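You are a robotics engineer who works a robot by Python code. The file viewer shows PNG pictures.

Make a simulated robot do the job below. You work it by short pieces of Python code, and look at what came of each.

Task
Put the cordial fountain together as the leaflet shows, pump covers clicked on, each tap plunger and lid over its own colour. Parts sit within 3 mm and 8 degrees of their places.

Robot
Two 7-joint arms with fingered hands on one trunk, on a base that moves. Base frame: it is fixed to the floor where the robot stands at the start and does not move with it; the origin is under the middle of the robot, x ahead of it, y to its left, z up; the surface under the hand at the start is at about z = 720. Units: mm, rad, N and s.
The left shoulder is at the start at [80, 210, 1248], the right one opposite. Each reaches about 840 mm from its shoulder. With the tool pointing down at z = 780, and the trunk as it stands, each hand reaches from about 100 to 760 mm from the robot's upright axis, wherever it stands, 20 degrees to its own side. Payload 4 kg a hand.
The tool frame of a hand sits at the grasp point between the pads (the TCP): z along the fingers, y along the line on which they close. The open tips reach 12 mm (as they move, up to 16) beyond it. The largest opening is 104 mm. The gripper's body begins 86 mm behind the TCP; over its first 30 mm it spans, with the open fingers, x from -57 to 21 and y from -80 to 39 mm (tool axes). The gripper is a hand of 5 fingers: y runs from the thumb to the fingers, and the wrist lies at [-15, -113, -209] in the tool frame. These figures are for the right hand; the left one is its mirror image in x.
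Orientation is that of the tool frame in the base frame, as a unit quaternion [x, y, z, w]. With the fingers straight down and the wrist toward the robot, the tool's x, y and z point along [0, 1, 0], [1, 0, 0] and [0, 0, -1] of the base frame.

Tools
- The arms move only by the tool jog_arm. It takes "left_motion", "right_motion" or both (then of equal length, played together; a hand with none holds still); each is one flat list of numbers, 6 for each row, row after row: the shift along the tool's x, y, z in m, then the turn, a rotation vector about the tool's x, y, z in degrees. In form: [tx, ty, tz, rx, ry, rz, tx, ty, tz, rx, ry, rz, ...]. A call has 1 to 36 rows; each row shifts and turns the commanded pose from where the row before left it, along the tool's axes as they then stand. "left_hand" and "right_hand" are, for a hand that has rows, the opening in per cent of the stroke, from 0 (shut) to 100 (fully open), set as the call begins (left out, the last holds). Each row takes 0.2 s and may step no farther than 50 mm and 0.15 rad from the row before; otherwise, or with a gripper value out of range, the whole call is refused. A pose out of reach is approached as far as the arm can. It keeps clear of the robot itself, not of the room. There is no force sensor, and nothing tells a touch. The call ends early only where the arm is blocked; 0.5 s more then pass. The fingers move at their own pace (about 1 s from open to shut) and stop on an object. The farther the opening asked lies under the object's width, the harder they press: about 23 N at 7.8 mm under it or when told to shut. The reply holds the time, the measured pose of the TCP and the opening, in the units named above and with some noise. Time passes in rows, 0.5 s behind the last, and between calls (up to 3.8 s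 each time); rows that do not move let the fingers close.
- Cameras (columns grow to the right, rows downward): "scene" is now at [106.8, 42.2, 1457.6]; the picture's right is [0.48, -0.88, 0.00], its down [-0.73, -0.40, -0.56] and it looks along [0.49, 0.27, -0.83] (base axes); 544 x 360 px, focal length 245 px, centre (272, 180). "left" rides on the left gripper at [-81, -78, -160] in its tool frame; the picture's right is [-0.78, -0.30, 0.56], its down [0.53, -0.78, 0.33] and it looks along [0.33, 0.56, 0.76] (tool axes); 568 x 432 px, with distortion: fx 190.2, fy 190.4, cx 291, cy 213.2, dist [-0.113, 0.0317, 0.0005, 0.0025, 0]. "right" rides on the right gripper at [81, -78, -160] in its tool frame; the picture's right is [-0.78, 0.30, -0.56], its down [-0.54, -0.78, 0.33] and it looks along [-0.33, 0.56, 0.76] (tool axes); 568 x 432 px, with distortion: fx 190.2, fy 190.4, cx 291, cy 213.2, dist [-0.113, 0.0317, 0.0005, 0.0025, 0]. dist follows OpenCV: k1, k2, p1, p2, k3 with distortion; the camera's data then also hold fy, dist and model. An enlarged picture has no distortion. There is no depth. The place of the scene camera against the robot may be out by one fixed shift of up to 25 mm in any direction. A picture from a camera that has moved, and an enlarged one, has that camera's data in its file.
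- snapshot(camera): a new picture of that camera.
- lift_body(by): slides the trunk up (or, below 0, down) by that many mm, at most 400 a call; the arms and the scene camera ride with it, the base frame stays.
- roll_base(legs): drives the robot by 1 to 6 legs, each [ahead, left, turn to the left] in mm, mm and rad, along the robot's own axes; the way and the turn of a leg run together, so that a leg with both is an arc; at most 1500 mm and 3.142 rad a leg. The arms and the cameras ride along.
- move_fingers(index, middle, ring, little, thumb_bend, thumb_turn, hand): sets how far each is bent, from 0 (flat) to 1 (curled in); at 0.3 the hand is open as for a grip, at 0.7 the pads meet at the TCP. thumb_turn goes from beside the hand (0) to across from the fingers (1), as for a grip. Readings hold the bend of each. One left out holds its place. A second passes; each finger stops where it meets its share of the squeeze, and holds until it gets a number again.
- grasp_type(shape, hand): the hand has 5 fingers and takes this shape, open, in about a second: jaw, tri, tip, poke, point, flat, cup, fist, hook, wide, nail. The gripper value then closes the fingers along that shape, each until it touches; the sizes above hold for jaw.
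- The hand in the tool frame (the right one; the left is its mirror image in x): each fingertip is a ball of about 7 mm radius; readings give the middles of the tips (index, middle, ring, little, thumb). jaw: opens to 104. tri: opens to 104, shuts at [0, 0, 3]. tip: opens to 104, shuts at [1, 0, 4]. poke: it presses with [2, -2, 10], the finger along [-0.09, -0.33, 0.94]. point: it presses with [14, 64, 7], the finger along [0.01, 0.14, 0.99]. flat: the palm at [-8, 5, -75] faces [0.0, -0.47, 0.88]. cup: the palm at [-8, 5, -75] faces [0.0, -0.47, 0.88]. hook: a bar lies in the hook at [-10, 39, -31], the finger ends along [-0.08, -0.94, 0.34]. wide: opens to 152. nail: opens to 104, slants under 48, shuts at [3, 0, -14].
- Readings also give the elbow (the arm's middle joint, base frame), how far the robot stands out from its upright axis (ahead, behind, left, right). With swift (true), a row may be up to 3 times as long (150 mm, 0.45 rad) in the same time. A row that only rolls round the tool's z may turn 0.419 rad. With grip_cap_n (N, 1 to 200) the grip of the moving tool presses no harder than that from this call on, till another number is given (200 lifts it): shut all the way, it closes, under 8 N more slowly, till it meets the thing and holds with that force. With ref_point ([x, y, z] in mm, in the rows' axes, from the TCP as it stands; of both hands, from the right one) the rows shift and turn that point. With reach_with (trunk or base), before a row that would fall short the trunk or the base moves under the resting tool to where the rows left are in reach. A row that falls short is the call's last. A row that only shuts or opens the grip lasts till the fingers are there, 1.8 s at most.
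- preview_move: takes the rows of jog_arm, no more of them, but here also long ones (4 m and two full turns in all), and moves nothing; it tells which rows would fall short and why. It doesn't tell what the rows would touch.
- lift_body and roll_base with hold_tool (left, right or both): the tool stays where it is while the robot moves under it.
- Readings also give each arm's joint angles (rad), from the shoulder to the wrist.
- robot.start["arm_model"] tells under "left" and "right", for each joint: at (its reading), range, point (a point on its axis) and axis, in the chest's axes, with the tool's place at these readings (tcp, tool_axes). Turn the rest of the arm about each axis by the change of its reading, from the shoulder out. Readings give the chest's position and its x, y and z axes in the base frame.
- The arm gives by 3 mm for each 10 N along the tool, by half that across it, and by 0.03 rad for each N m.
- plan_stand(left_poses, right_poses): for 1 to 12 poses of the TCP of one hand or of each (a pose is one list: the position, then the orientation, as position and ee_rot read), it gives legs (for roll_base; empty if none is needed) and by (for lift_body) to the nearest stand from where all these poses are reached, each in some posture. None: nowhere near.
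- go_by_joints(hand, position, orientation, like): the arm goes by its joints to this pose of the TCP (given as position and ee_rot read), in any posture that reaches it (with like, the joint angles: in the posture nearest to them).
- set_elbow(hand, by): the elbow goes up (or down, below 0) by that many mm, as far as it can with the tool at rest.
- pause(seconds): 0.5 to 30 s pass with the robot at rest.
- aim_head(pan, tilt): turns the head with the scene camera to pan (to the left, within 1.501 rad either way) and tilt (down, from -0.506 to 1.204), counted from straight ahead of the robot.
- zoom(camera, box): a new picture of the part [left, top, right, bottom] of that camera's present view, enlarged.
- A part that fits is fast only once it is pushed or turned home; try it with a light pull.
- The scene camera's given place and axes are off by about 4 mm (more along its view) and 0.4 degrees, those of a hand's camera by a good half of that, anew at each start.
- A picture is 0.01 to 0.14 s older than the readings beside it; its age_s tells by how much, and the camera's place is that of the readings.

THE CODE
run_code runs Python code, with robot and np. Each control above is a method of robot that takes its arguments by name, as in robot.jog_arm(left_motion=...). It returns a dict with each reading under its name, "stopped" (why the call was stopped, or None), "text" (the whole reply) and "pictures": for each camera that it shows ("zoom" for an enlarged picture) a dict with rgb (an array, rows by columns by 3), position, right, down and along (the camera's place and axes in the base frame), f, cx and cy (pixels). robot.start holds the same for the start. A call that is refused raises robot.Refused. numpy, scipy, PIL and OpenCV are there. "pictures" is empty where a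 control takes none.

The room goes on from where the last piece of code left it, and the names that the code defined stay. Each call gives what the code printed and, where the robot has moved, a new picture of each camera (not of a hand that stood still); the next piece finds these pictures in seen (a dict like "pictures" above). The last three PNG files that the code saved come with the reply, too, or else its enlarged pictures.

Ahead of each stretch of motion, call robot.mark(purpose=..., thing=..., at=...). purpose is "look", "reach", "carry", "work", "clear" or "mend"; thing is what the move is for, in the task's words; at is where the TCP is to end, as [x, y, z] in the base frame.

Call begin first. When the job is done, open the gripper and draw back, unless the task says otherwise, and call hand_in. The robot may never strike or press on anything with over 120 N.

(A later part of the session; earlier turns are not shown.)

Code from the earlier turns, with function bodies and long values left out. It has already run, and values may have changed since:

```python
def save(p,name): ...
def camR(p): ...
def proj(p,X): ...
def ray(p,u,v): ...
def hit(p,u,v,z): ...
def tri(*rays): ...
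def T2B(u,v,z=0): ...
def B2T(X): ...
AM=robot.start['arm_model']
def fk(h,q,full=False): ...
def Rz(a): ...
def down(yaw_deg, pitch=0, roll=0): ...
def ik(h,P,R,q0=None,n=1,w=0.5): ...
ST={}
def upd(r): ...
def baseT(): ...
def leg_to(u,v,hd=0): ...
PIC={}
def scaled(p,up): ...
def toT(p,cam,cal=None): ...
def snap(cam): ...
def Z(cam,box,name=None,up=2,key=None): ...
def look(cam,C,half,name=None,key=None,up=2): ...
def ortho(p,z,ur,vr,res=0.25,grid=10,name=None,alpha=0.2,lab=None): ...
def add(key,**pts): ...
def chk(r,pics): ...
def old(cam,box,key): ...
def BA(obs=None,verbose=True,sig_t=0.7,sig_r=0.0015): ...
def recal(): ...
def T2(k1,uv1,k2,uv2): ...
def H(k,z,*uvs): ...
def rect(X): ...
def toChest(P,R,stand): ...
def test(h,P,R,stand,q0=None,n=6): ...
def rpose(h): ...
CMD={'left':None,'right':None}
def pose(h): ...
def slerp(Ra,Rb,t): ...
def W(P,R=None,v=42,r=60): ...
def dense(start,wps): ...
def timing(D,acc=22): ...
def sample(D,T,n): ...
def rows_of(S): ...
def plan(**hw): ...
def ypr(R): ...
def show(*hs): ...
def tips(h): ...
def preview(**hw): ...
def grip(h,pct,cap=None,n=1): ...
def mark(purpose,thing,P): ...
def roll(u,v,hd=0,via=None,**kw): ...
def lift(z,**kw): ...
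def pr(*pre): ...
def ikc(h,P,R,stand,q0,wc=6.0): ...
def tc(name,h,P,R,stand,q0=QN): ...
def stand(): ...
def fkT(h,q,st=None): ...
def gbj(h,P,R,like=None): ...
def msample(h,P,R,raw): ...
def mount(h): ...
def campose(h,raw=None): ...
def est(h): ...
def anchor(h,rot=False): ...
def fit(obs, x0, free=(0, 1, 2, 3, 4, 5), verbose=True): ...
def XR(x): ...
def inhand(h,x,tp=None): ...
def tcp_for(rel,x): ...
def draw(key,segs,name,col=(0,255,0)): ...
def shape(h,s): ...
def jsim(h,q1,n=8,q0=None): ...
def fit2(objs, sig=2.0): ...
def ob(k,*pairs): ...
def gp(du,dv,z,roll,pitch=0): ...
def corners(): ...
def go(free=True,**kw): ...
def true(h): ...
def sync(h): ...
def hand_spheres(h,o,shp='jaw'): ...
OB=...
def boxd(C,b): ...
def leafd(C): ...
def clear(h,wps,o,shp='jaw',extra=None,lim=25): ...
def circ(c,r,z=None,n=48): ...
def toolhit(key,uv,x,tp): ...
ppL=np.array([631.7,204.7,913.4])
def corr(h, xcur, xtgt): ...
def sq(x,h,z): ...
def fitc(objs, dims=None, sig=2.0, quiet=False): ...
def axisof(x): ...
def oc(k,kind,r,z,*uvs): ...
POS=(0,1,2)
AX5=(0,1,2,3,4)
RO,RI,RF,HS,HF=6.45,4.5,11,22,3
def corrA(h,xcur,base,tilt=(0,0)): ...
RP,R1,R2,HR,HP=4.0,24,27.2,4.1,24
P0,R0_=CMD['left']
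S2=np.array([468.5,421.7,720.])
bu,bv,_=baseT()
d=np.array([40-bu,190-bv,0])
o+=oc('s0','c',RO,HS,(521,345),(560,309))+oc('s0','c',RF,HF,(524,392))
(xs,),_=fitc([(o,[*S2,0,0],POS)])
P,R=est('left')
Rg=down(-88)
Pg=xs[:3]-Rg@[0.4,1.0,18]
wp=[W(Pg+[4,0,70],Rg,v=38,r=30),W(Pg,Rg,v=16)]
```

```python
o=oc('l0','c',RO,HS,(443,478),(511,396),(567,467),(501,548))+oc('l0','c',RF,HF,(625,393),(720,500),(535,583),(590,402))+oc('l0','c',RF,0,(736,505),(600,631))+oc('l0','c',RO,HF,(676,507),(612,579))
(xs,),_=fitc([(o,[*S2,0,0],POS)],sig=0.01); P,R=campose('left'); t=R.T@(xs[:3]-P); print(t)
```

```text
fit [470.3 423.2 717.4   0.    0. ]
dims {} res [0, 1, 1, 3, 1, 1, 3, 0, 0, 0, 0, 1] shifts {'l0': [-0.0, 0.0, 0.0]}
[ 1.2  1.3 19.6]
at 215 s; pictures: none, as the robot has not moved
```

```python
grip('left',0,cap=7,n=4)
P0,R0_=CMD['left']
ppR=np.array([631.4,45.2,913.3])
Rh=down(-68,-3,-0.5); Ph=ppR+[0,0,23+8]-Rh@[0.3,-0.8,18]
wp=[W(P0+[2,0,40],None,v=16,r=20),W(P0+[12,-5,175],None,v=42,r=70),W(Ph+[-20,60,18],down(-70),v=48,r=40),W(Ph,Rh,v=22)]
clear('left',wp,12,'tip',[((0,1,15),11)])
mark('carry','second sleeve',ppR+[0,0,18])
if ST['left_opening']>1:
    go(left=wp)
    print(ST['left_fingertips'])
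    c=ppR+[0,0,26]
    look('left',c,25,'a',key='l0'); look('right',c,28,'b',key='r0'); look('scene',c,32,'c',key='s0')
```

```text
left P [468.5 424.3 738.3] ypr [-88.2   0.1  -0.2] open 2.0 | read-cmd [-0.1  0.4  0.3] [ 0.   0.2 -0.2] elbow [ 192.  579. 1017.] q [1.09, 0.7, -1.47, 1.1, 1.41, -1.26, -1.65]
t 216.4 chest z 1249.2 stopped None
[[-7.5, 3.0, 2.9], [9.1, 9.1, 4.5], [25.1, -6.9, -62.1], [36.2, -6.8, -66.7], [-1.2, -9.2, 3.9]]
  near platR 23 at [631.0, 45.0, 962.0] part [0.0, 1.0, 15.0]
  near pinR -2 at [631.0, 45.0, 962.0] part [0.0, 1.0, 15.0]
  near plO 22 at [469.0, 424.0, 738.0] part [-5.0, -20.0, -115.0]
  near plG 24 at [469.0, 424.0, 738.0] part [-12.0, 30.0, -75.0]
17 rows: every row is in reach
left P [631.5  45.5 962.3] ypr [-68.1  -2.9  -0.6] open 1.5 | read-cmd [ 0.3  0.3 -0. ] [ 0.1  0.2 -0.1] elbow [ 403.  393. 1142.] q [-0.09, 1.24, -1.16, 0.79, 1.36, -0.98, -0.48]
t 220.3 chest z 1248.6 stopped None
   cam-cmd left [-1.2  0.6 -0. ]
[[-8.3, -0.8, 2.6], [7.5, 9.4, 4.3], [25.4, -5.3, -65.1], [36.6, -6.0, -69.9], [0.6, -9.1, 2.8]]
at 220 s; pictures: scene, left, a.png, b.png, c.png
```

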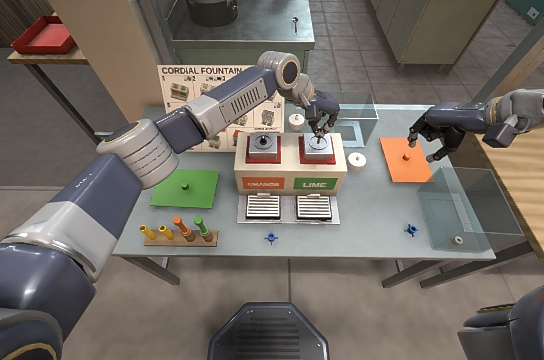

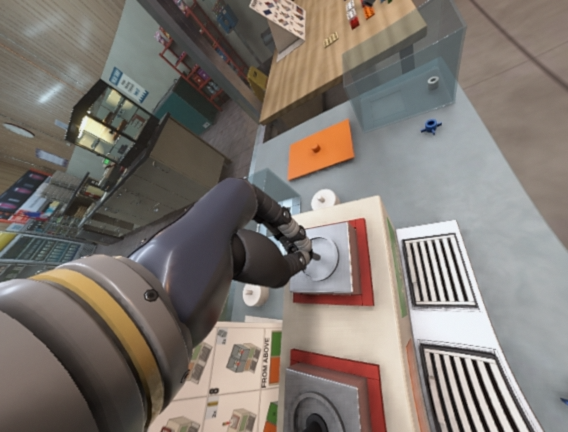

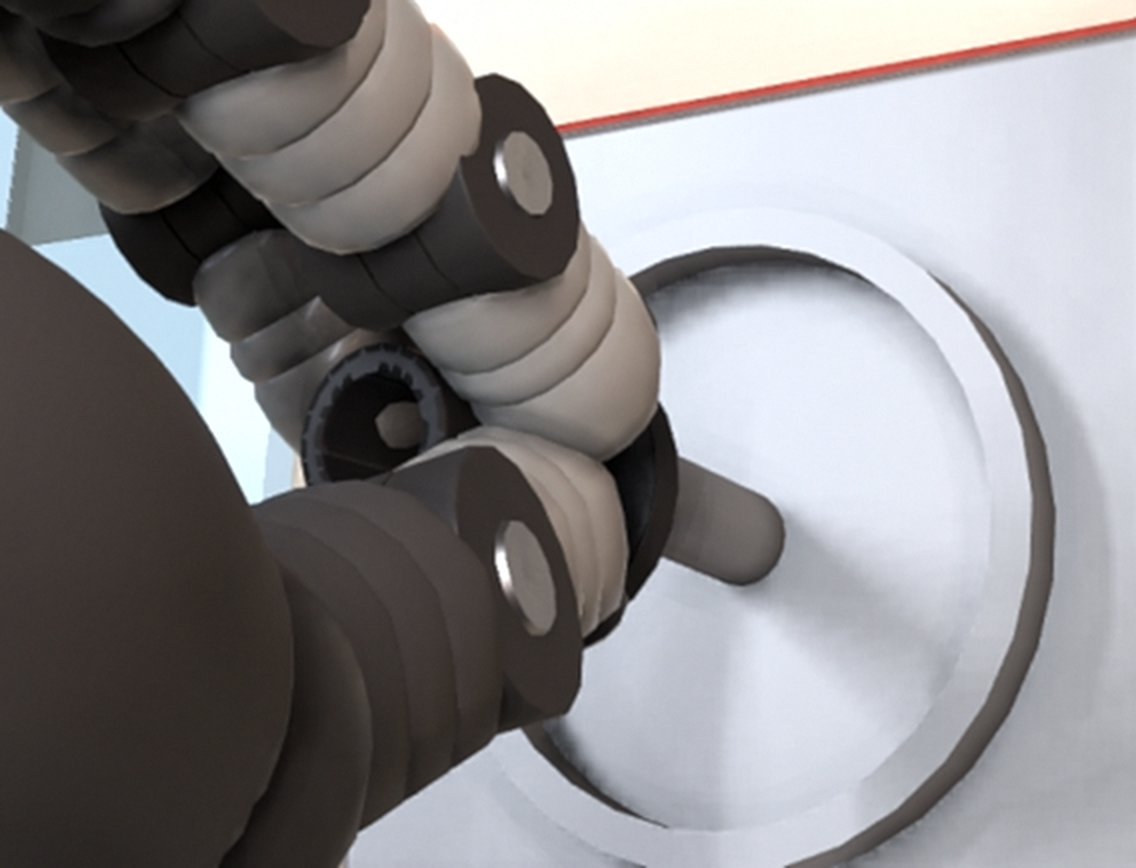

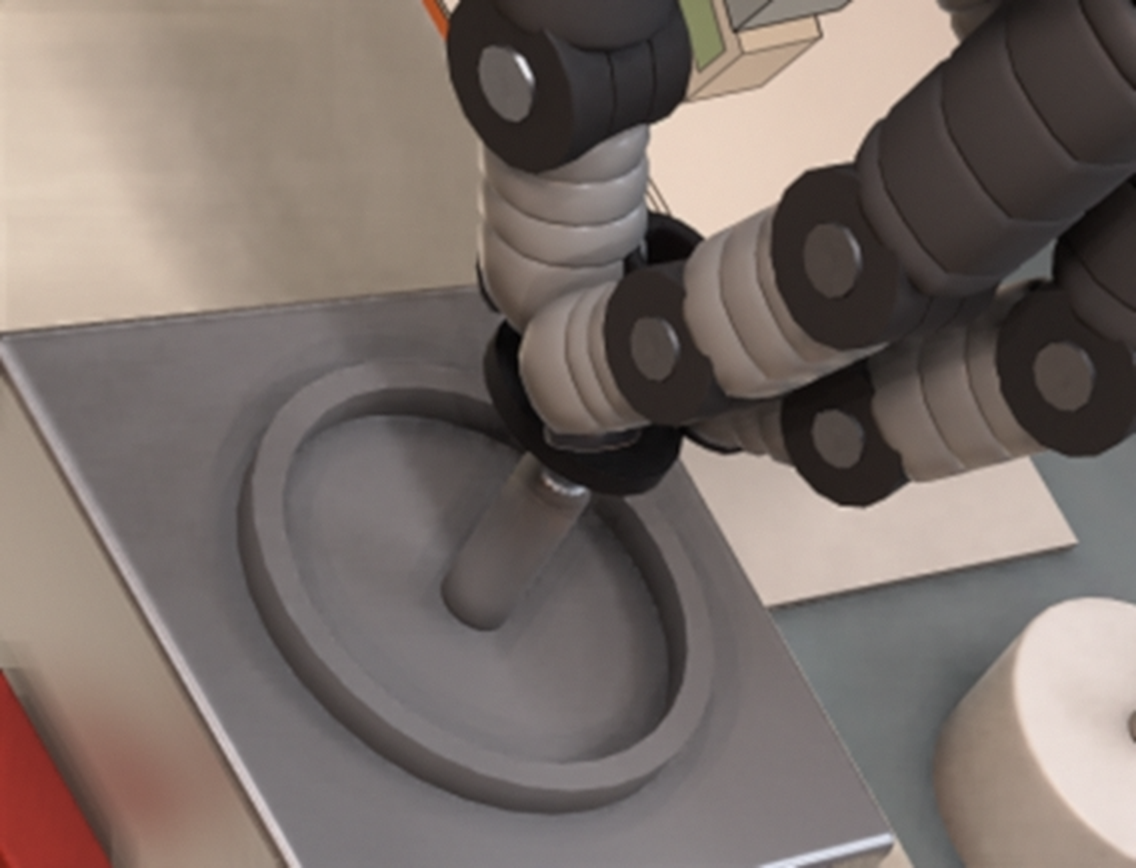

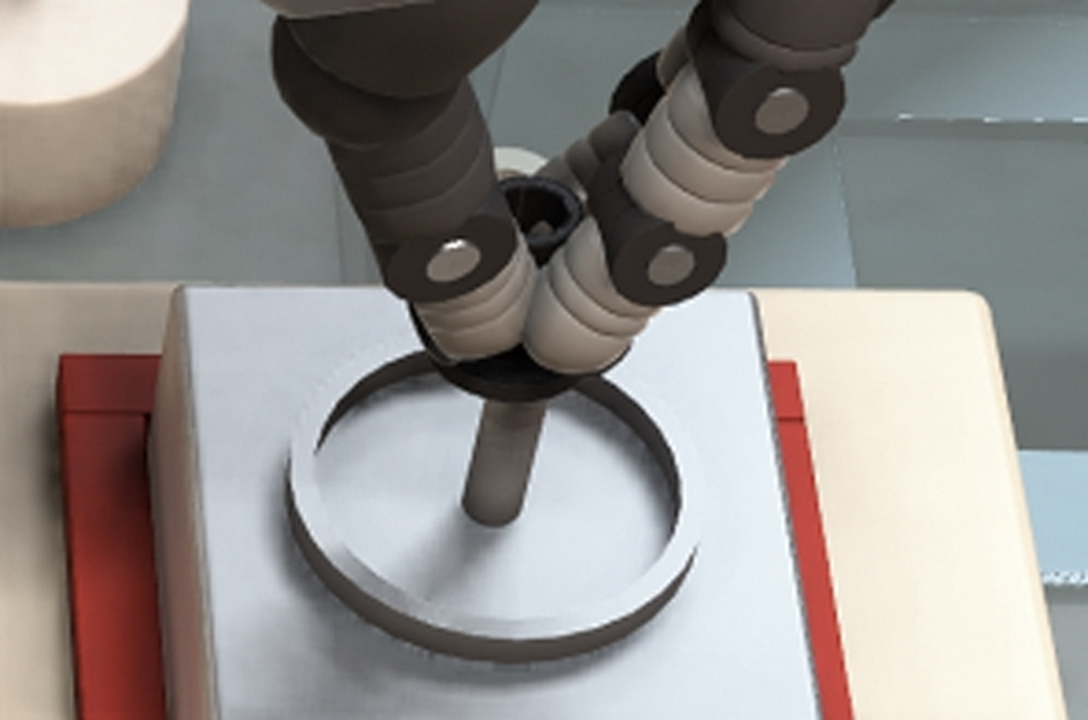

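```python
os_=oc('l0','c',RO,HS,(302,450),(385,343),(446,405),(330,370))+oc('l0','c',RI,HS,(325,440),(380,375),(424,415))+oc('l0','c',RF,HF,(657,480),(640,548))+oc('l0','c',RF,0,(680,485),(670,425),(655,568))
os_+=oc('r0','c',RO,HS,(660,212),(695,230))+oc('r0','c',RF,0,(484,370),(630,495),(670,472),(540,455),(500,410))
os_+=oc('s0','c',RO,HS,(540,177),(584,212),(560,243),(510,184))+oc('s0','c',RI,HS,(538,188),(570,211))+oc('s0','c',RF,0,(515,401),(450,380),(600,378))+oc('s0','c',RF,HF,(515,385))
op=oc('l0','s',RP,0,(730,480),(700,570))+oc('l0','c',RP,0,(785,535),(745,586))+oc('l0','c',R1,HR,(750,245),(680,254),(690,829))+oc('l0','c',R2,HR,(1030,525),(930,765))+oc('l0','c',R2,0,(1055,525),(950,782))
op+=oc('r0','s',RP,0,(480,520),(548,565))+oc('r0','c',RP,0,(441,590),(487,631))+oc('r0','c',R2,HR,(251,500),(380,361),(712,650),(560,790))+oc('r0','c',R2,0,(555,813),(237,520))+oc('r0','c',R1,HR,(283,490),(410,389),(687,640))
op+=oc('s0','s',RP,0,(472,455),(533,455))+oc('s0','c',RP,0,(491,527))+oc('s0','c',R2,HR,(289,475),(510,639))+oc('s0','c',R2,0,(505,661))+oc('s0','c',R1,HR,(682,495),(318,445))
(xs,xp),D=fitc([(os_,[*(ppR+[0,0,31]),0,0],AX5),(op,[*ppR,0,0],POS)])
print(xs[:3]-xp[:3])
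```

```text
fit [631.4  46.3 943.2   4.8   4. ]
fit [631.6  44.4 912.9   0.    0. ]
dims {} res [1, 1, 1, 1, 1, 3, 0, 0, 2, 0, 4, 2, 2, 2, 0, 2, 1, 4, 3, 1, 1, 1, 4, 0, 1, 3, 1, 6, 1, 2, 2, 2, 3, 1, 2, 1, 1, 6, 4, 1, 1, 3, 2, 3, 1, 3, 0, 1, 1, 2, 1, 1, 1, 1, 4, 2, 3, 2, 1, 0, 1] shifts {'l0': [0.0, -0.1, 0.0], 'r0': [0.3, 0.4, -0.6], 's0': [-0.4, -0.3, 0.6]}
[-0.1  2.  30.3]
at 220 s; pictures: none, as the robot has not moved
```

```python
Pn,Rn=corrA('left',xs,xp[:3]+[0,0,25.0])
go(left=[W(Pn,Rn,v=4)])
print(ST['left_fingertips'])
c=ppR+[0,0,24]
look('left',c,22,'a',key='l0'); look('right',c,25,'b',key='r0'); look('scene',c,30,'c',key='s0')
```

```text
left P [628.9  41.6 957.1] ypr [-68.4  -1.1   5.4] open 1.6 | read-cmd [-0.9 -0.4  0.3] [-0.   0.1 -0.2] elbow [ 400.  393. 1147.] q [-0.09, 1.25, -1.22, 0.85, 1.25, -0.95, -0.39]
t 221.3 chest z 1248.6 stopped None
   cam-cmd left [-0.5 -1.   0.6]
[[-8.8, 1.5, 3.4], [9.1, 9.3, 3.8], [25.0, -4.3, -65.8], [37.1, -6.4, -70.0], [0.6, -9.1, 2.8]]
at 221 s; pictures: scene, left, a.png, b.png, c.png
```

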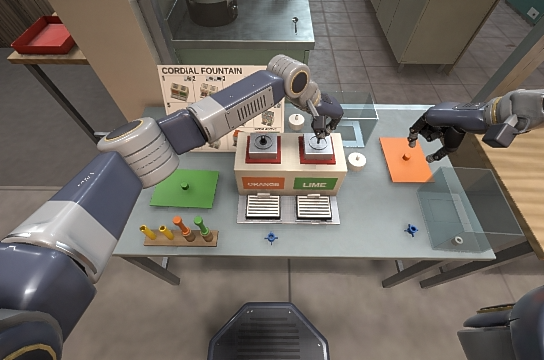

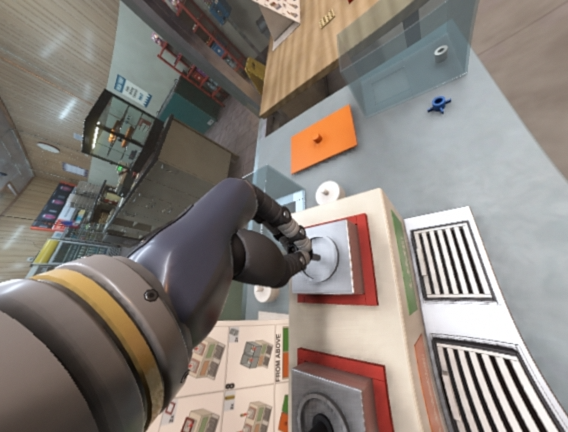

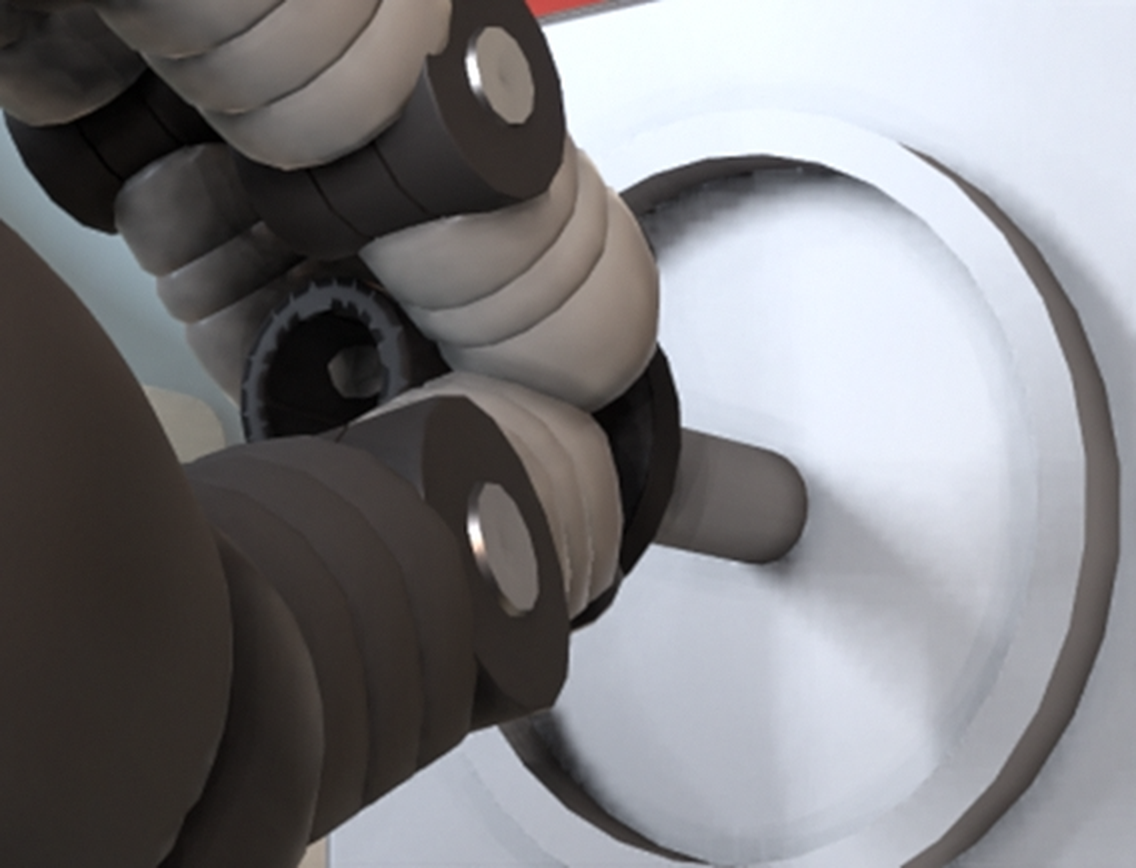

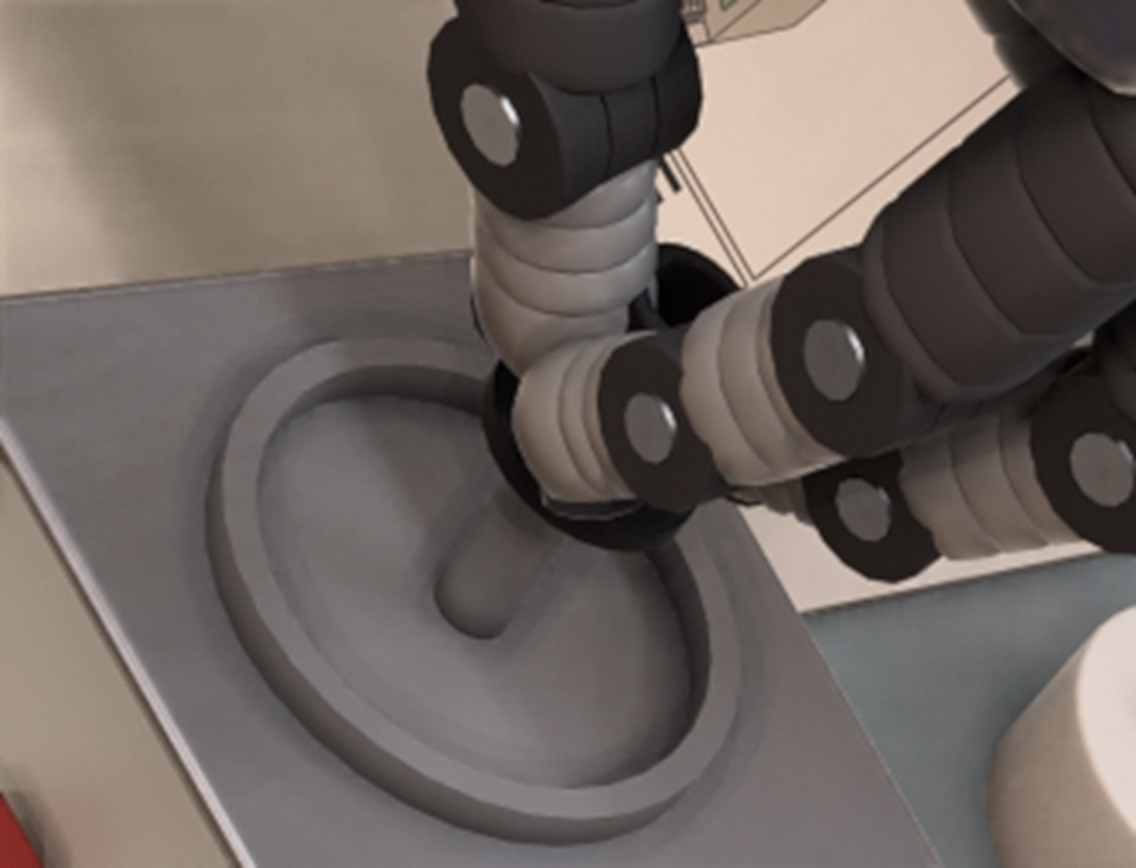

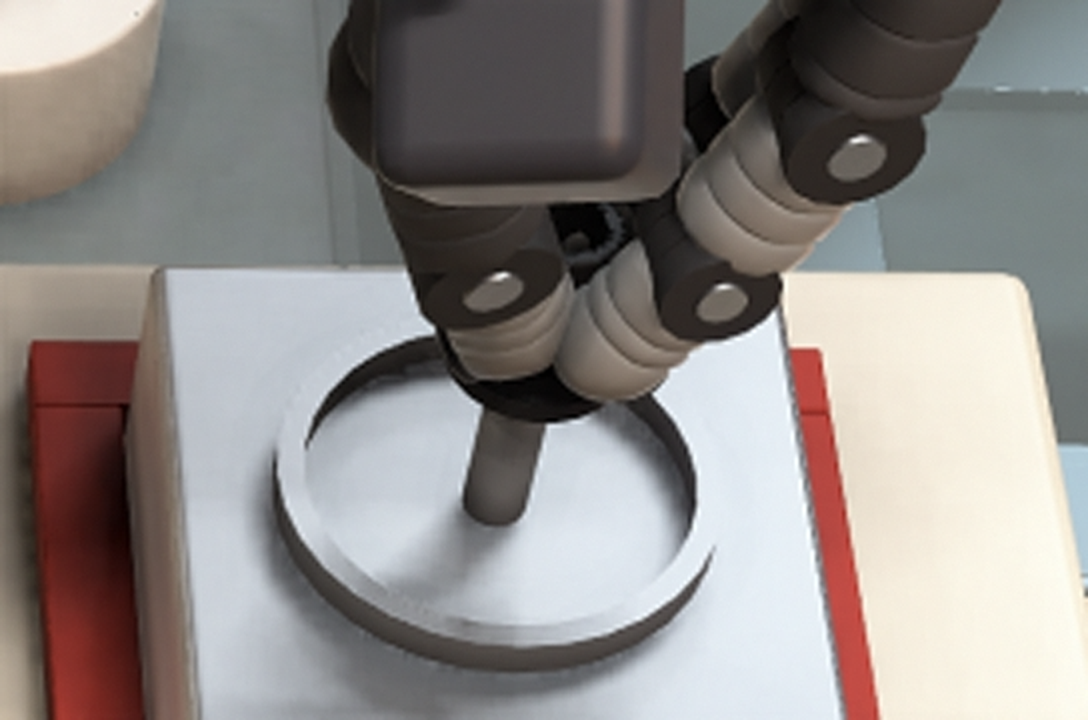

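```python
os_=oc('l0','c',RO,HS,(241,410),(335,279),(411,355),(273,312))+oc('l0','c',RI,HS,(268,400),(330,314),(385,362))+oc('l0','c',RF,HF,(652,440),(632,520))+oc('l0','c',RF,0,(681,430),(668,365),(650,550))
os_+=oc('r0','c',RO,HS,(675,243),(725,272))+oc('r0','c',RF,0,(483,410),(635,551),(680,528),(545,514),(497,458))
os_+=oc('s0','c',RO,HS,(633,228),(600,265))+oc('s0','c',RF,0,(545,421),(480,402),(590,413))
op=oc('l0','s',RP,0,(740,443),(700,553))+oc('l0','c',RP,0,(808,503),(760,563))+oc('l0','c',R1,HR,(760,155),(680,167),(690,857))+oc('l0','c',R2,HR,(1086,500),(985,790))+oc('l0','c',R2,0,(1120,500),(1010,806))
op+=oc('r0','s',RP,0,(475,520),(540,580))+oc('r0','c',RP,0,(434,595),(485,639))+oc('r0','c',R2,HR,(221,490),(360,336),(740,680),(570,817))+oc('r0','c',R2,0,(565,844),(205,515))+oc('r0','c',R1,HR,(257,480),(400,365),(711,660))
op+=oc('s0','s',RP,0,(474,455),(537,455))+oc('s0','c',RP,0,(493,526))+oc('s0','c',R2,HR,(275,470),(515,646))+oc('s0','c',R2,0,(510,669))+oc('s0','c',R1,HR,(697,495),(307,440))
(xs,xp),D=fitc([(os_,[*(ppR+[0,0,25]),0,0],AX5),(op,[*ppR,0,0],POS)])
print(xs[:3]-xp[:3])
```

```text
fit [632.4  43.9 938.7  -0.7  -2.8]
fit [631.2  44.2 913.7   0.    0. ]
dims {} res [2, 1, 0, 2, 1, 4, 0, 2, 1, 1, 2, 1, 0, 4, 1, 0, 1, 3, 1, 6, 3, 1, 1, 1, 2, 0, 1, 1, 1, 1, 4, 3, 1, 2, 2, 0, 0, 2, 3, 0, 3, 2, 2, 2, 1, 2, 1, 1, 1, 4, 3, 4, 2, 1, 2, 0] shifts {'l0': [-0.6, 0.1, 0.4], 'r0': [0.4, 0.6, -0.4], 's0': [0.2, -0.7, -0.1]}
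[ 1.2 -0.3 25. ]
at 221 s; pictures: none, as the robot has not moved
```

```python
xs2=xs.copy(); xs2[3:]*=0.7
P1,R1_=corrA('left',xs2,xp[:3]+[0,0,23.8]); P2,_=corrA('left',xs2,xp[:3]+[0,0,19]); P3,_=corrA('left',xs2,xp[:3]+[0,0,0.8])
go(left=[W(P1,R1_,v=2.0,r=0.3),W(P2,R1_,v=3,r=1),W(P3,R1_,v=7)],free=False)
print(ST['left_fingertips'])
c=ppR+[0,0,12]
look('left',c,25,'a',key='l0'); look('right',c,28,'b',key='r0')
```

```text
6 rows: every row is in reach
left P [629.   42.6 933.2] ypr [-68.2  -2.9   4.1] open 2.0 | read-cmd [ 0.3 -0.4  0.5] [-0.2  0.1 -0.1] elbow [ 395.  396. 1128.] q [-0.09, 1.19, -1.21, 0.83, 1.26, -0.89, -0.44]
t 223.6 chest z 1248.6 stopped None
   cam-cmd left [ 0.6 -0.9 -0.2]
[[-8.3, 1.8, 2.7], [9.1, 8.6, 4.0], [24.4, -5.3, -64.5], [37.1, -6.4, -70.0], [-0.2, -8.6, 1.7]]
at 224 s; pictures: scene, left, a.png, b.png
```

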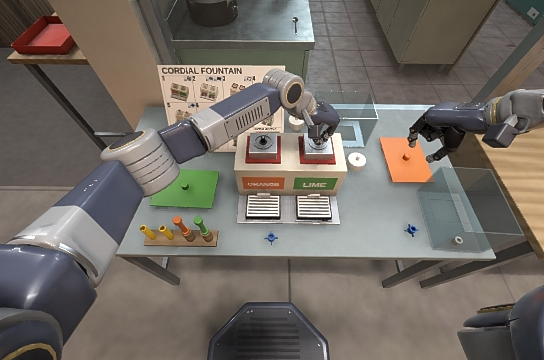

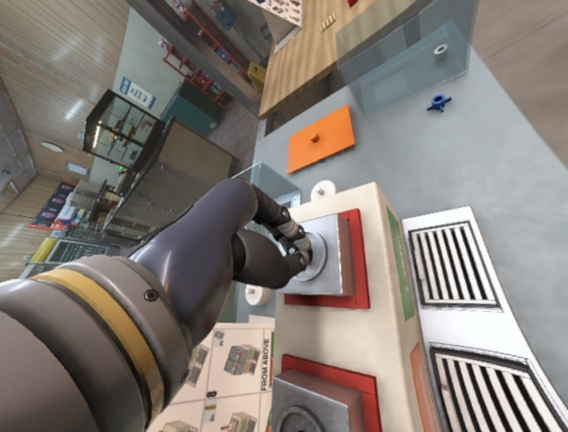

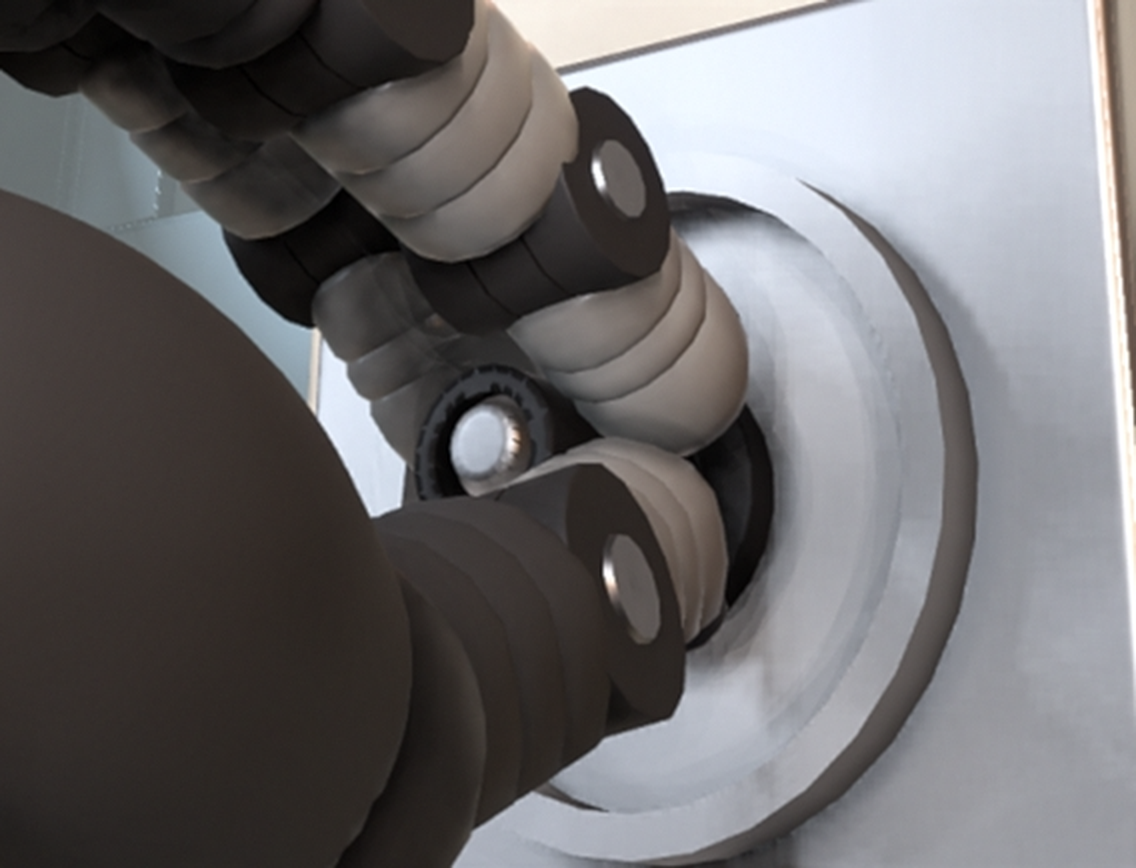

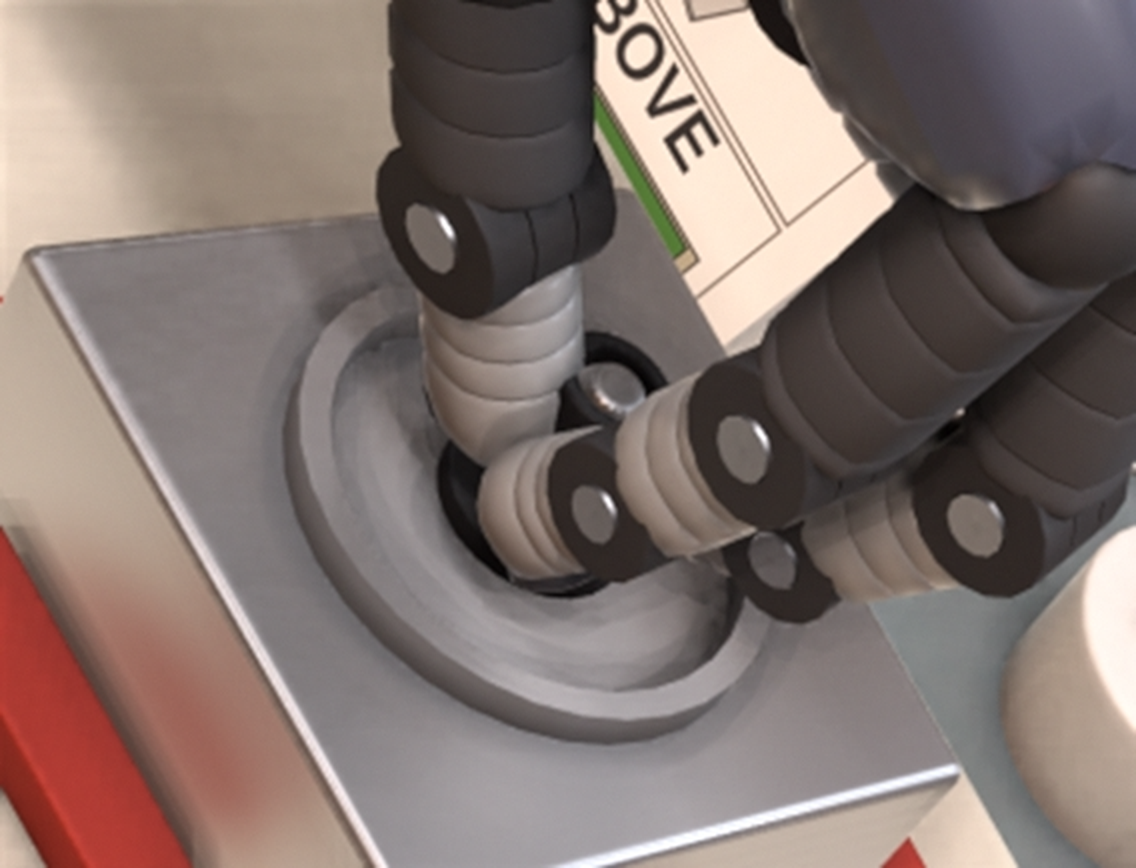

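```python
I1=np.array([410.3,180.5,720.]); I2=np.array([437.4,-259.3,720.])
look('scene',I1+[0,0,8],32,'a',key='s1'); look('right',I1+[0,0,8],30,'b',key='r1'); look('right',I2+[0,0,8],30,'c',key='r2')
look('scene',I2+[0,0,8],32,None,key='s2'); look('left',I2+[0,0,8],32,None,key='l2')
```

```text
at 224 s; pictures: a.png, b.png, c.png
```

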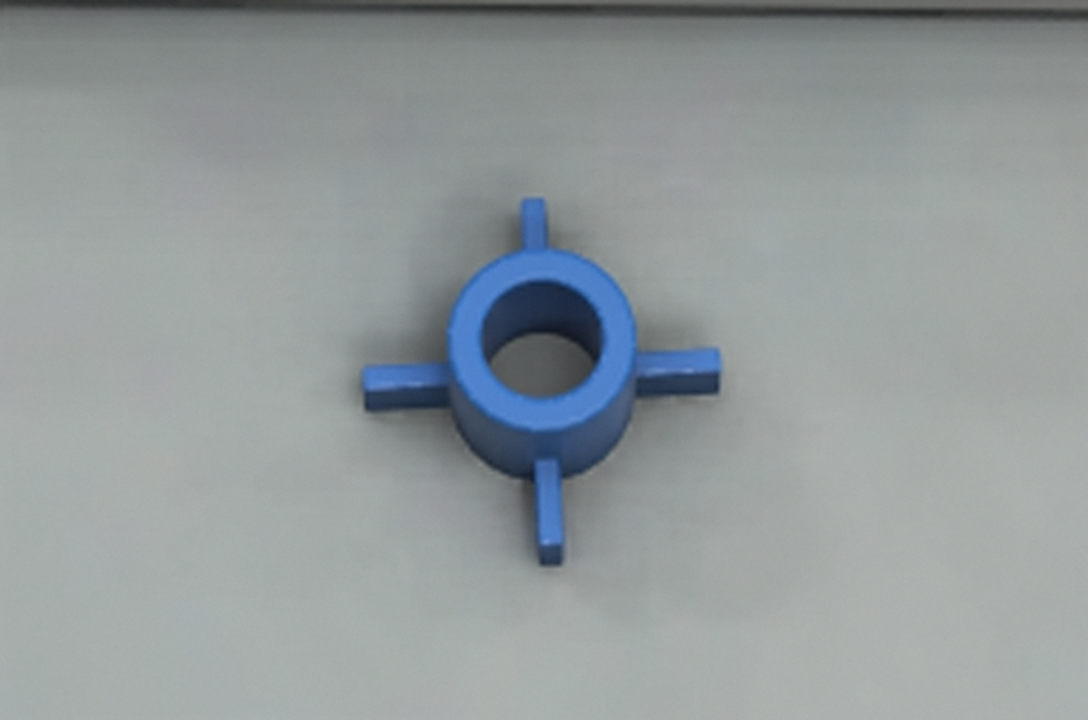

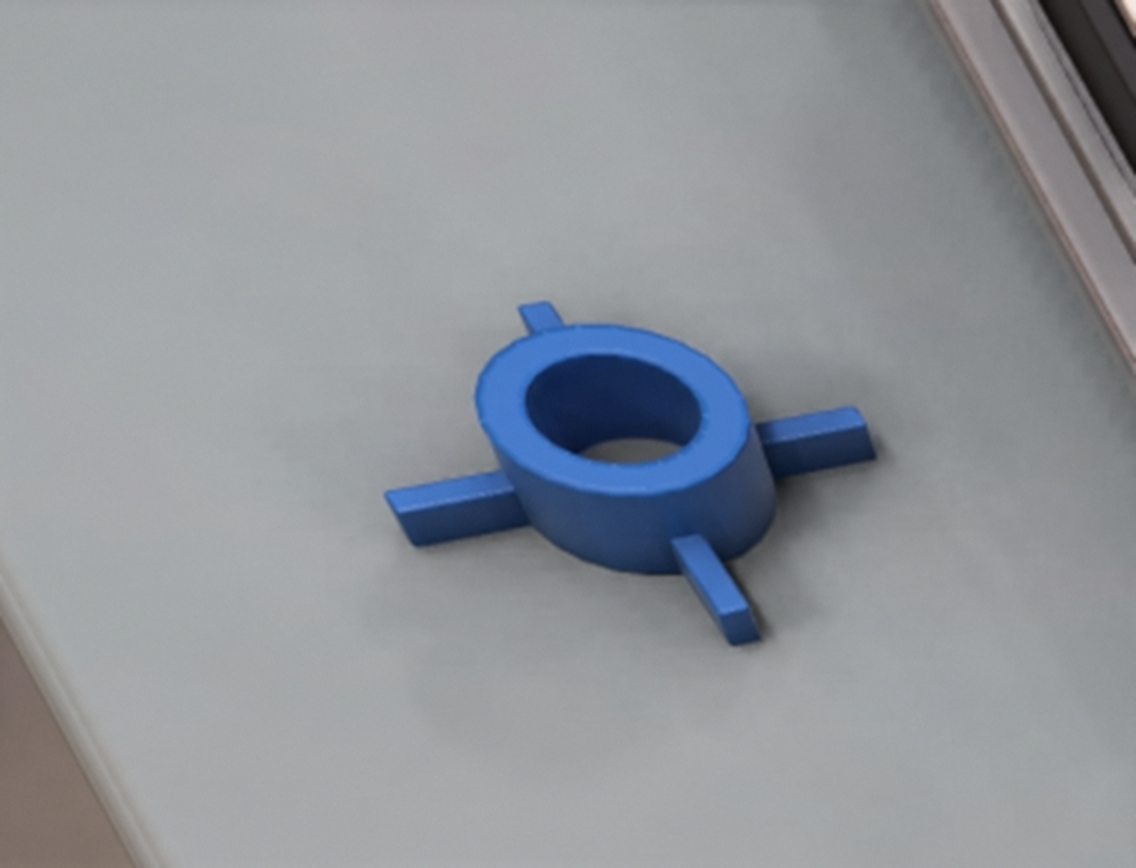

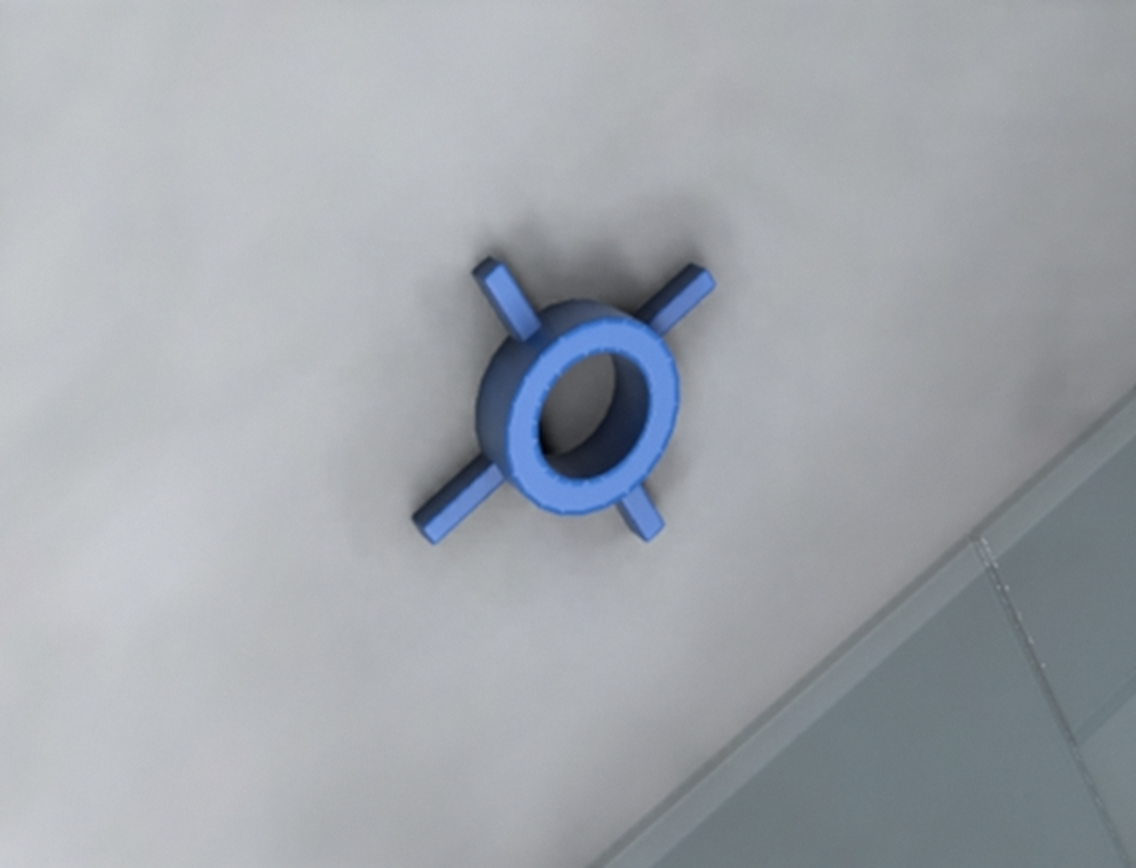

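```python
o=oc('s1','c','ro','h',(446,338),(542,247),(637,338),(542,431))+oc('s1','c','ri','h',(481,338),(542,279),(604,338),(542,399))+oc('s1','c','ro',0,(520,477),(580,470))+oc('s1','c','ri',0,(543,332))
o+=oc('r1','c','ro','h',(475,398),(590,323),(751,425),(635,494))+oc('r1','c','ri','h',(526,400),(602,354),(701,415),(625,464))+oc('r1','c','ro',0,(660,574),(777,505))+oc('r1','c','ri',0,(640,438))
(x1,),ID=fitc([(o,[*I1,0,0],POS)],dict(ro=12,ri=7.5,h=16))
for a,b in [((373,377),(712,358)),((534,203),(551,535))]:
    A,B=H('s1',x1[2]+7,a,b); print(A,B,np.linalg.norm(A-B),np.degrees(np.arctan2(*(B-A)[1::-1])))
print('blade top',tri(ray(PIC['s1'],551,540),ray(PIC['r1'],392,502)))
o=oc('r2','c',ID['ro'],ID['h'],(508,440),(620,319),(680,392),(565,514))+oc('r2','c',ID['ri'],ID['h'],(537,430),(610,352),(651,400),(578,479))+oc('r2','c',ID['ro'],0,(475,415),(580,299))
(x2,),_=fitc([(o,[*I2,0,0],POS)],sig=0.01)
for a,b in [((493,265),(655,530)),((428,533),(708,278))]:
    A,B=H('r2',x2[2]+7,a,b); print(A,B,np.linalg.norm(A-B),np.degrees(np.arctan2(*(B-A)[1::-1])))
```

```text
fit [410.8 180.8 717.3   0.    0. ]
dims {'ro': 11.0, 'ri': 7.1, 'h': 17.4} res [1, 0, 0, 0, 0, 1, 1, 2, 0, 2, 1, 0, 1, 1, 1, 0, 0, 1, 0, 0, 1, 1] shifts {'s1': [-0.2, -0.0, -0.1], 'r1': [0.2, 0.0, 0.1]}
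[409.9 200.6 724.3] [412.4 160.8 724.3] 39.90715784021246 -86.49949052250041
[431.4 181.8 724.3] [391.1 179.7 724.3] 40.3376137845418 -176.9380016231465
blade top (array([390. , 179.5, 724.8]), [0.3, 0.3])
fit [ 437.4 -262.9  715.     0.     0. ]
dims {} res [2, 1, 0, 1, 1, 0, 1, 0, 1, 0] shifts {'r2': [-0.0, 0.0, 0.0]}
[ 436.9 -241.3  722. ] [ 438.2 -283.4  722. ] 42.1473767939613 -88.24883626615919
[ 416.5 -263.3  722. ] [ 458.  -261.9  722. ] 41.562576624114826 1.9318566206484713
at 224 s; pictures: none, as the robot has not moved
```

```python
I2=np.array([437.5,-260.5,719.]); I1=np.array([410.8,180.8,719.])
def clr(h,P,R,o,shp,names):
    C,r=hand_spheres(h,o,shp); X=C@R.T+P
    return {n:(int((boxd(X,OB[n])-r).min()),C[(boxd(X,OB[n])-r).argmin()].round().tolist()) for n in names}
for yw in (-28,-10,2,32):
    for ro in (-15,-22,-30,15,22,30):
        R=down(yw,0,ro); c=clr('right',I2+[0,0,15],R,34,'tip',['B2'])
        if c['B2'][0]>0: print(yw,ro,c,end=' '); tc('','right',I2+[0,0,15],R,stand(),ST['right_joint angles'])
look('right',(470,-305,800),110,'a',key='r3')
```

```text
-10 -22 {'B2': (1, [-43.0, 38.0, -35.0])}  err 0.2 [1.54, 1.03, -2.28, 1.49, -0.04, -0.76, 1.1] margin 0.29 elbow [ 112. -283. 1102.]
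-10 -30 {'B2': (8, [-43.0, 38.0, -35.0])}  err 0.2 [1.5, 0.96, -2.28, 1.48, -0.15, -0.92, 1.08] margin 0.29 elbow [ 121. -273. 1085.]
2 -15 {'B2': (3, [-43.0, 38.0, -35.0])}  err 0.2 [1.6, 1.11, -2.29, 1.45, 0.14, -0.41, 0.87] margin 0.27 elbow [  96. -293. 1124.]
2 -22 {'B2': (9, [-43.0, 38.0, -35.0])}  err 0.2 [1.58, 1.08, -2.32, 1.48, -0.07, -0.55, 1.0] margin 0.24 elbow [ 102. -291. 1118.]
2 -30 {'B2': (16, [-43.0, 38.0, -35.0])}  err 0.2 [1.55, 1.03, -2.35, 1.5, -0.23, -0.72, 1.06] margin 0.21 elbow [ 110. -285. 1106.]
32 -22 {'B2': (5, [-15.0, -72.0, -152.0])}  err 0.2 [1.65, 1.12, -2.29, 1.36, 1.51, -0.11, -0.99] margin 0.21 elbow [  80. -293. 1128.]
32 -30 {'B2': (23, [0.0, -24.0, 2.0])}  err 0.2 [1.66, 1.12, -2.38, 1.41, -0.61, -0.13, 1.06] margin 0.19 elbow [  81. -294. 1129.]
at 224 s; pictures: a.png
```

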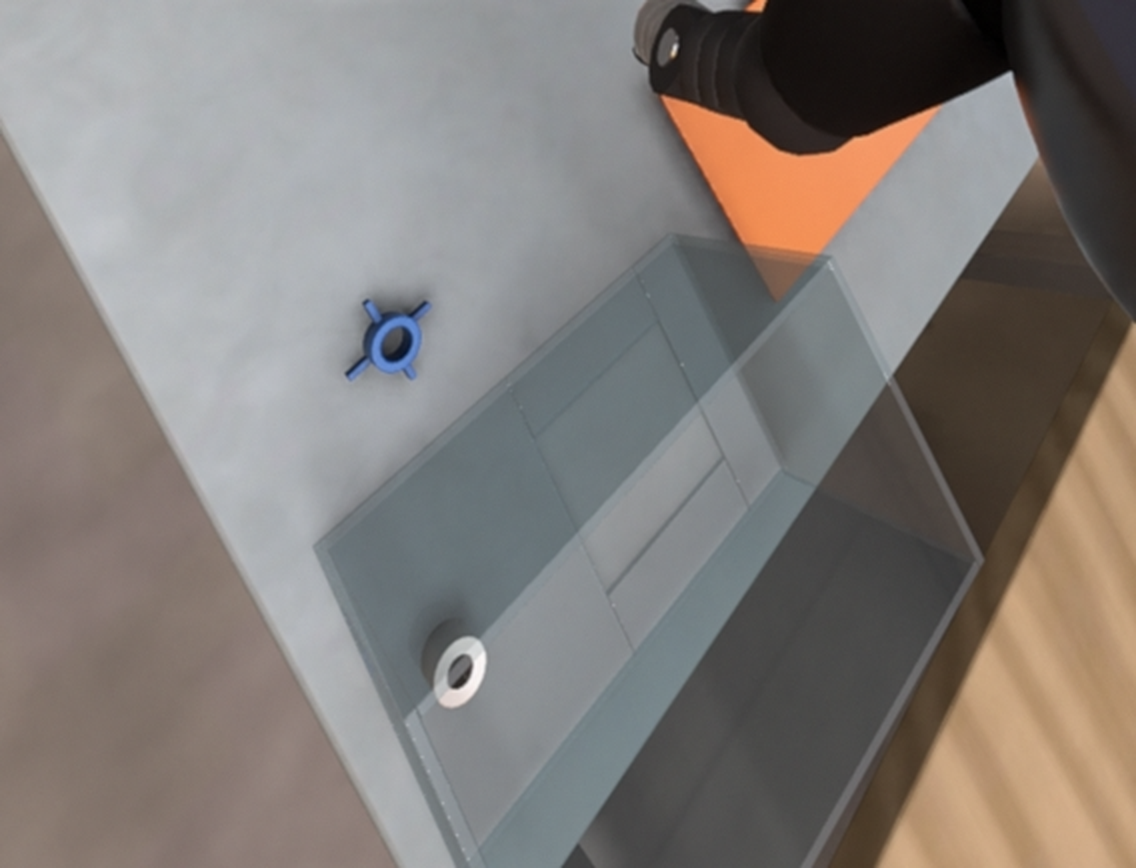

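```python
print(H('r3',719,(315,547),(672,235)),H('r3',869,(830,257),(983,559),(405,717)))
print(np.array(AM['right']['range']).round(2).tolist())
for st in [stand(),(0,120,0,1248),(-20,60,0,1248)]:
  print(st)
  for yw,ro in ((20,-28),(32,-28),(45,-32)):
    R=down(yw,0,ro); print(yw,ro,clr('right',I2+[0,0,15],R,34,'tip',['B2']))
    tc('  ','right',I2+[0,0,15],R,st); tc('  place','right',ppR+[0,0,20],down(30,0,ro),st)
```

```text
[[ 377.7 -310.3  719. ]
 [ 582.1 -325.4  719. ]] [[ 579.4 -321.7  869. ]
 [ 570.9 -466.8  869. ]
 [ 378.1 -308.3  869. ]]
[[-1.87, 1.87], [-1.15, 2.16], [-2.57, 2.57], [0.03, 2.57], [-2.86, 2.86], [-2.01, 2.01], [-3.0, 3.0]]
(np.float64(39.618174356604655), np.float64(191.23728784065537), -0.0010000000000000009, 1248.6)
20 -28 {'B2': (22, [-43.0, 15.0, -40.0])}
   err 0.0 [0.02, -0.04, 0.78, 1.46, 0.6, -0.82, -1.58] margin 1.11 elbow [ 92.  -5. 948.]
  place err 0.0 [0.48, 0.72, -1.05, 1.55, 0.15, -1.28, -0.02] margin 0.73 elbow [ 280. -122. 1015.]
32 -28 {'B2': (19, [-15.0, -72.0, -152.0])}
   err 0.0 [0.58, 0.04, 0.34, 1.4, 0.71, -1.03, -1.9] margin 0.98 elbow [115.  -9. 947.]
  place err 0.0 [0.48, 0.72, -1.05, 1.55, 0.15, -1.28, -0.02] margin 0.73 elbow [ 280. -122. 1015.]
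45 -32 {'B2': (11, [-15.0, -72.0, -152.0])}
   err 0.1 [0.77, 0.08, 0.22, 1.33, 0.81, -1.17, -2.21] margin 0.79 elbow [125. -20. 946.]
  place err 0.1 [-0.32, 0.46, 0.1, 1.56, -0.28, -1.23, -0.52] margin 0.78 elbow [228.  19. 970.]
(0, 120, 0, 1248)
20 -28 {'B2': (22, [-43.0, 15.0, -40.0])}
   err 0.0 [-0.16, -0.09, 0.62, 1.5, 0.35, -0.68, -1.14] margin 1.06 elbow [ 33. -86. 949.]
  place err 0.0 [-0.18, 0.67, -0.28, 1.29, -0.19, -1.24, -0.23] margin 0.77 elbow [ 249.  -65. 1000.]
32 -28 {'B2': (19, [-15.0, -72.0, -152.0])}
   err 0.0 [-0.26, -0.06, 0.84, 1.47, 0.61, -0.82, -1.57] margin 1.09 elbow [ 46. -84. 948.]
  place err 0.0 [-0.18, 0.67, -0.28, 1.29, -0.19, -1.24, -0.23] margin 0.77 elbow [ 249.  -65. 1000.]
45 -32 {'B2': (11, [-15.0, -72.0, -152.0])}
   err 0.1 [-0.06, -0.01, 0.76, 1.42, 0.77, -0.96, -1.98] margin 1.02 elbow [ 59. -78. 947.]
  place err 0.1 [-0.38, 0.64, -0.01, 1.29, -0.37, -1.19, -0.32] margin 0.82 elbow [231. -31. 994.]
(-20, 60, 0, 1248)
20 -28 {'B2': (22, [-43.0, 15.0, -40.0])}
   err 0.0 [0.02, -0.09, 0.23, 1.52, 0.07, -0.64, -0.8] margin 1.05 elbow [  12. -145.  950.]
  place err 0.0 [-0.26, 0.82, -0.39, 1.07, -0.18, -1.2, -0.05] margin 0.81 elbow [ 261. -106. 1028.]
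32 -28 {'B2': (19, [-15.0, -72.0, -152.0])}
   err 0.0 [-0.35, -0.1, 0.67, 1.5, 0.42, -0.7, -1.24] margin 1.05 elbow [  12. -155.  949.]
  place err 0.0 [-0.26, 0.82, -0.39, 1.07, -0.18, -1.2, -0.05] margin 0.81 elbow [ 261. -106. 1028.]
45 -32 {'B2': (11, [-15.0, -72.0, -152.0])}
   err 0.0 [-0.6, -0.13, 0.95, 1.48, 0.7, -0.74, -1.65] margin 1.02 elbow [   8. -165.  950.]
  place err 0.2 [-0.51, 0.78, 0.05, 1.06, -0.48, -1.14, -0.21] margin 0.87 elbow [ 230.  -54. 1019.]
at 224 s; pictures: none, as the robot has not moved
```

```python
OB['B2']=((372,-467,720),(583,-310,871))
P0,R0_=CMD['left']
mark('clear','second sleeve',P0+[0,0,45])
grip('left',24,cap=200,n=1)
sync('left'); P0,R0_=CMD['left']
Rg=down(-80); Pg=I1-Rg@[0.5,1.0,18.8]
wp=[W(P0+[0,0,50],None,v=22,r=30),W((470,140,960),down(-78),v=48,r=80),W(Pg+[0,0,45],Rg,v=40)]
clear('left',wp,40,'tip')
mark('reach','impeller',Pg)
go(left=wp,lg=36)
print(ST['left_fingertips'])
look('left',I1+[0,0,12],30,'a',key='l0'); look('right',I1+[0,0,12],35,'b',key='r0'); look('right',ppR+[0,0,12],35,'c',key='r1')
```

```text
left P [628.9  44.1 933.3] ypr [-68.2  -2.9   4.1] open 26.0 | read-cmd [0.2 1.1 0.6] [-0.2  0.1 -0.1] elbow [ 395.  396. 1128.] q [-0.09, 1.19, -1.21, 0.83, 1.26, -0.89, -0.44]
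t 225.1 chest z 1248.6 stopped None
[[-8.0, 18.6, 4.4], [8.7, 20.6, 4.0], [24.9, -7.2, -56.8], [36.0, -7.7, -63.7], [0.1, -20.4, 3.4]]
  near platR 9 at [629.0, 43.0, 933.0] part [-0.0, -27.0, 2.0]
  near pinR 12 at [629.0, 43.0, 933.0] part [-0.0, -27.0, 2.0]
12 rows: every row is in reach
left P [409.8 180.7 784.1] ypr [-80.1  -0.    0. ] open 36.9 | read-cmd [-0.4 -1.   1.3] [ 0.   0.  -0.1] elbow [ 245.  551. 1018.] q [0.77, 0.7, -1.8, 1.57, 1.02, -0.85, -0.57]
t 228.7 chest z 1248.8 stopped None
   cam-cmd left [-1.1 -1.2 -0.2]
[[-8.9, 24.2, 4.2], [8.9, 26.7, 4.5], [24.6, -7.0, -55.3], [36.0, -9.0, -61.4], [0.3, -26.8, 3.4]]
at 229 s; pictures: scene, left, a.png, b.png, c.png
```

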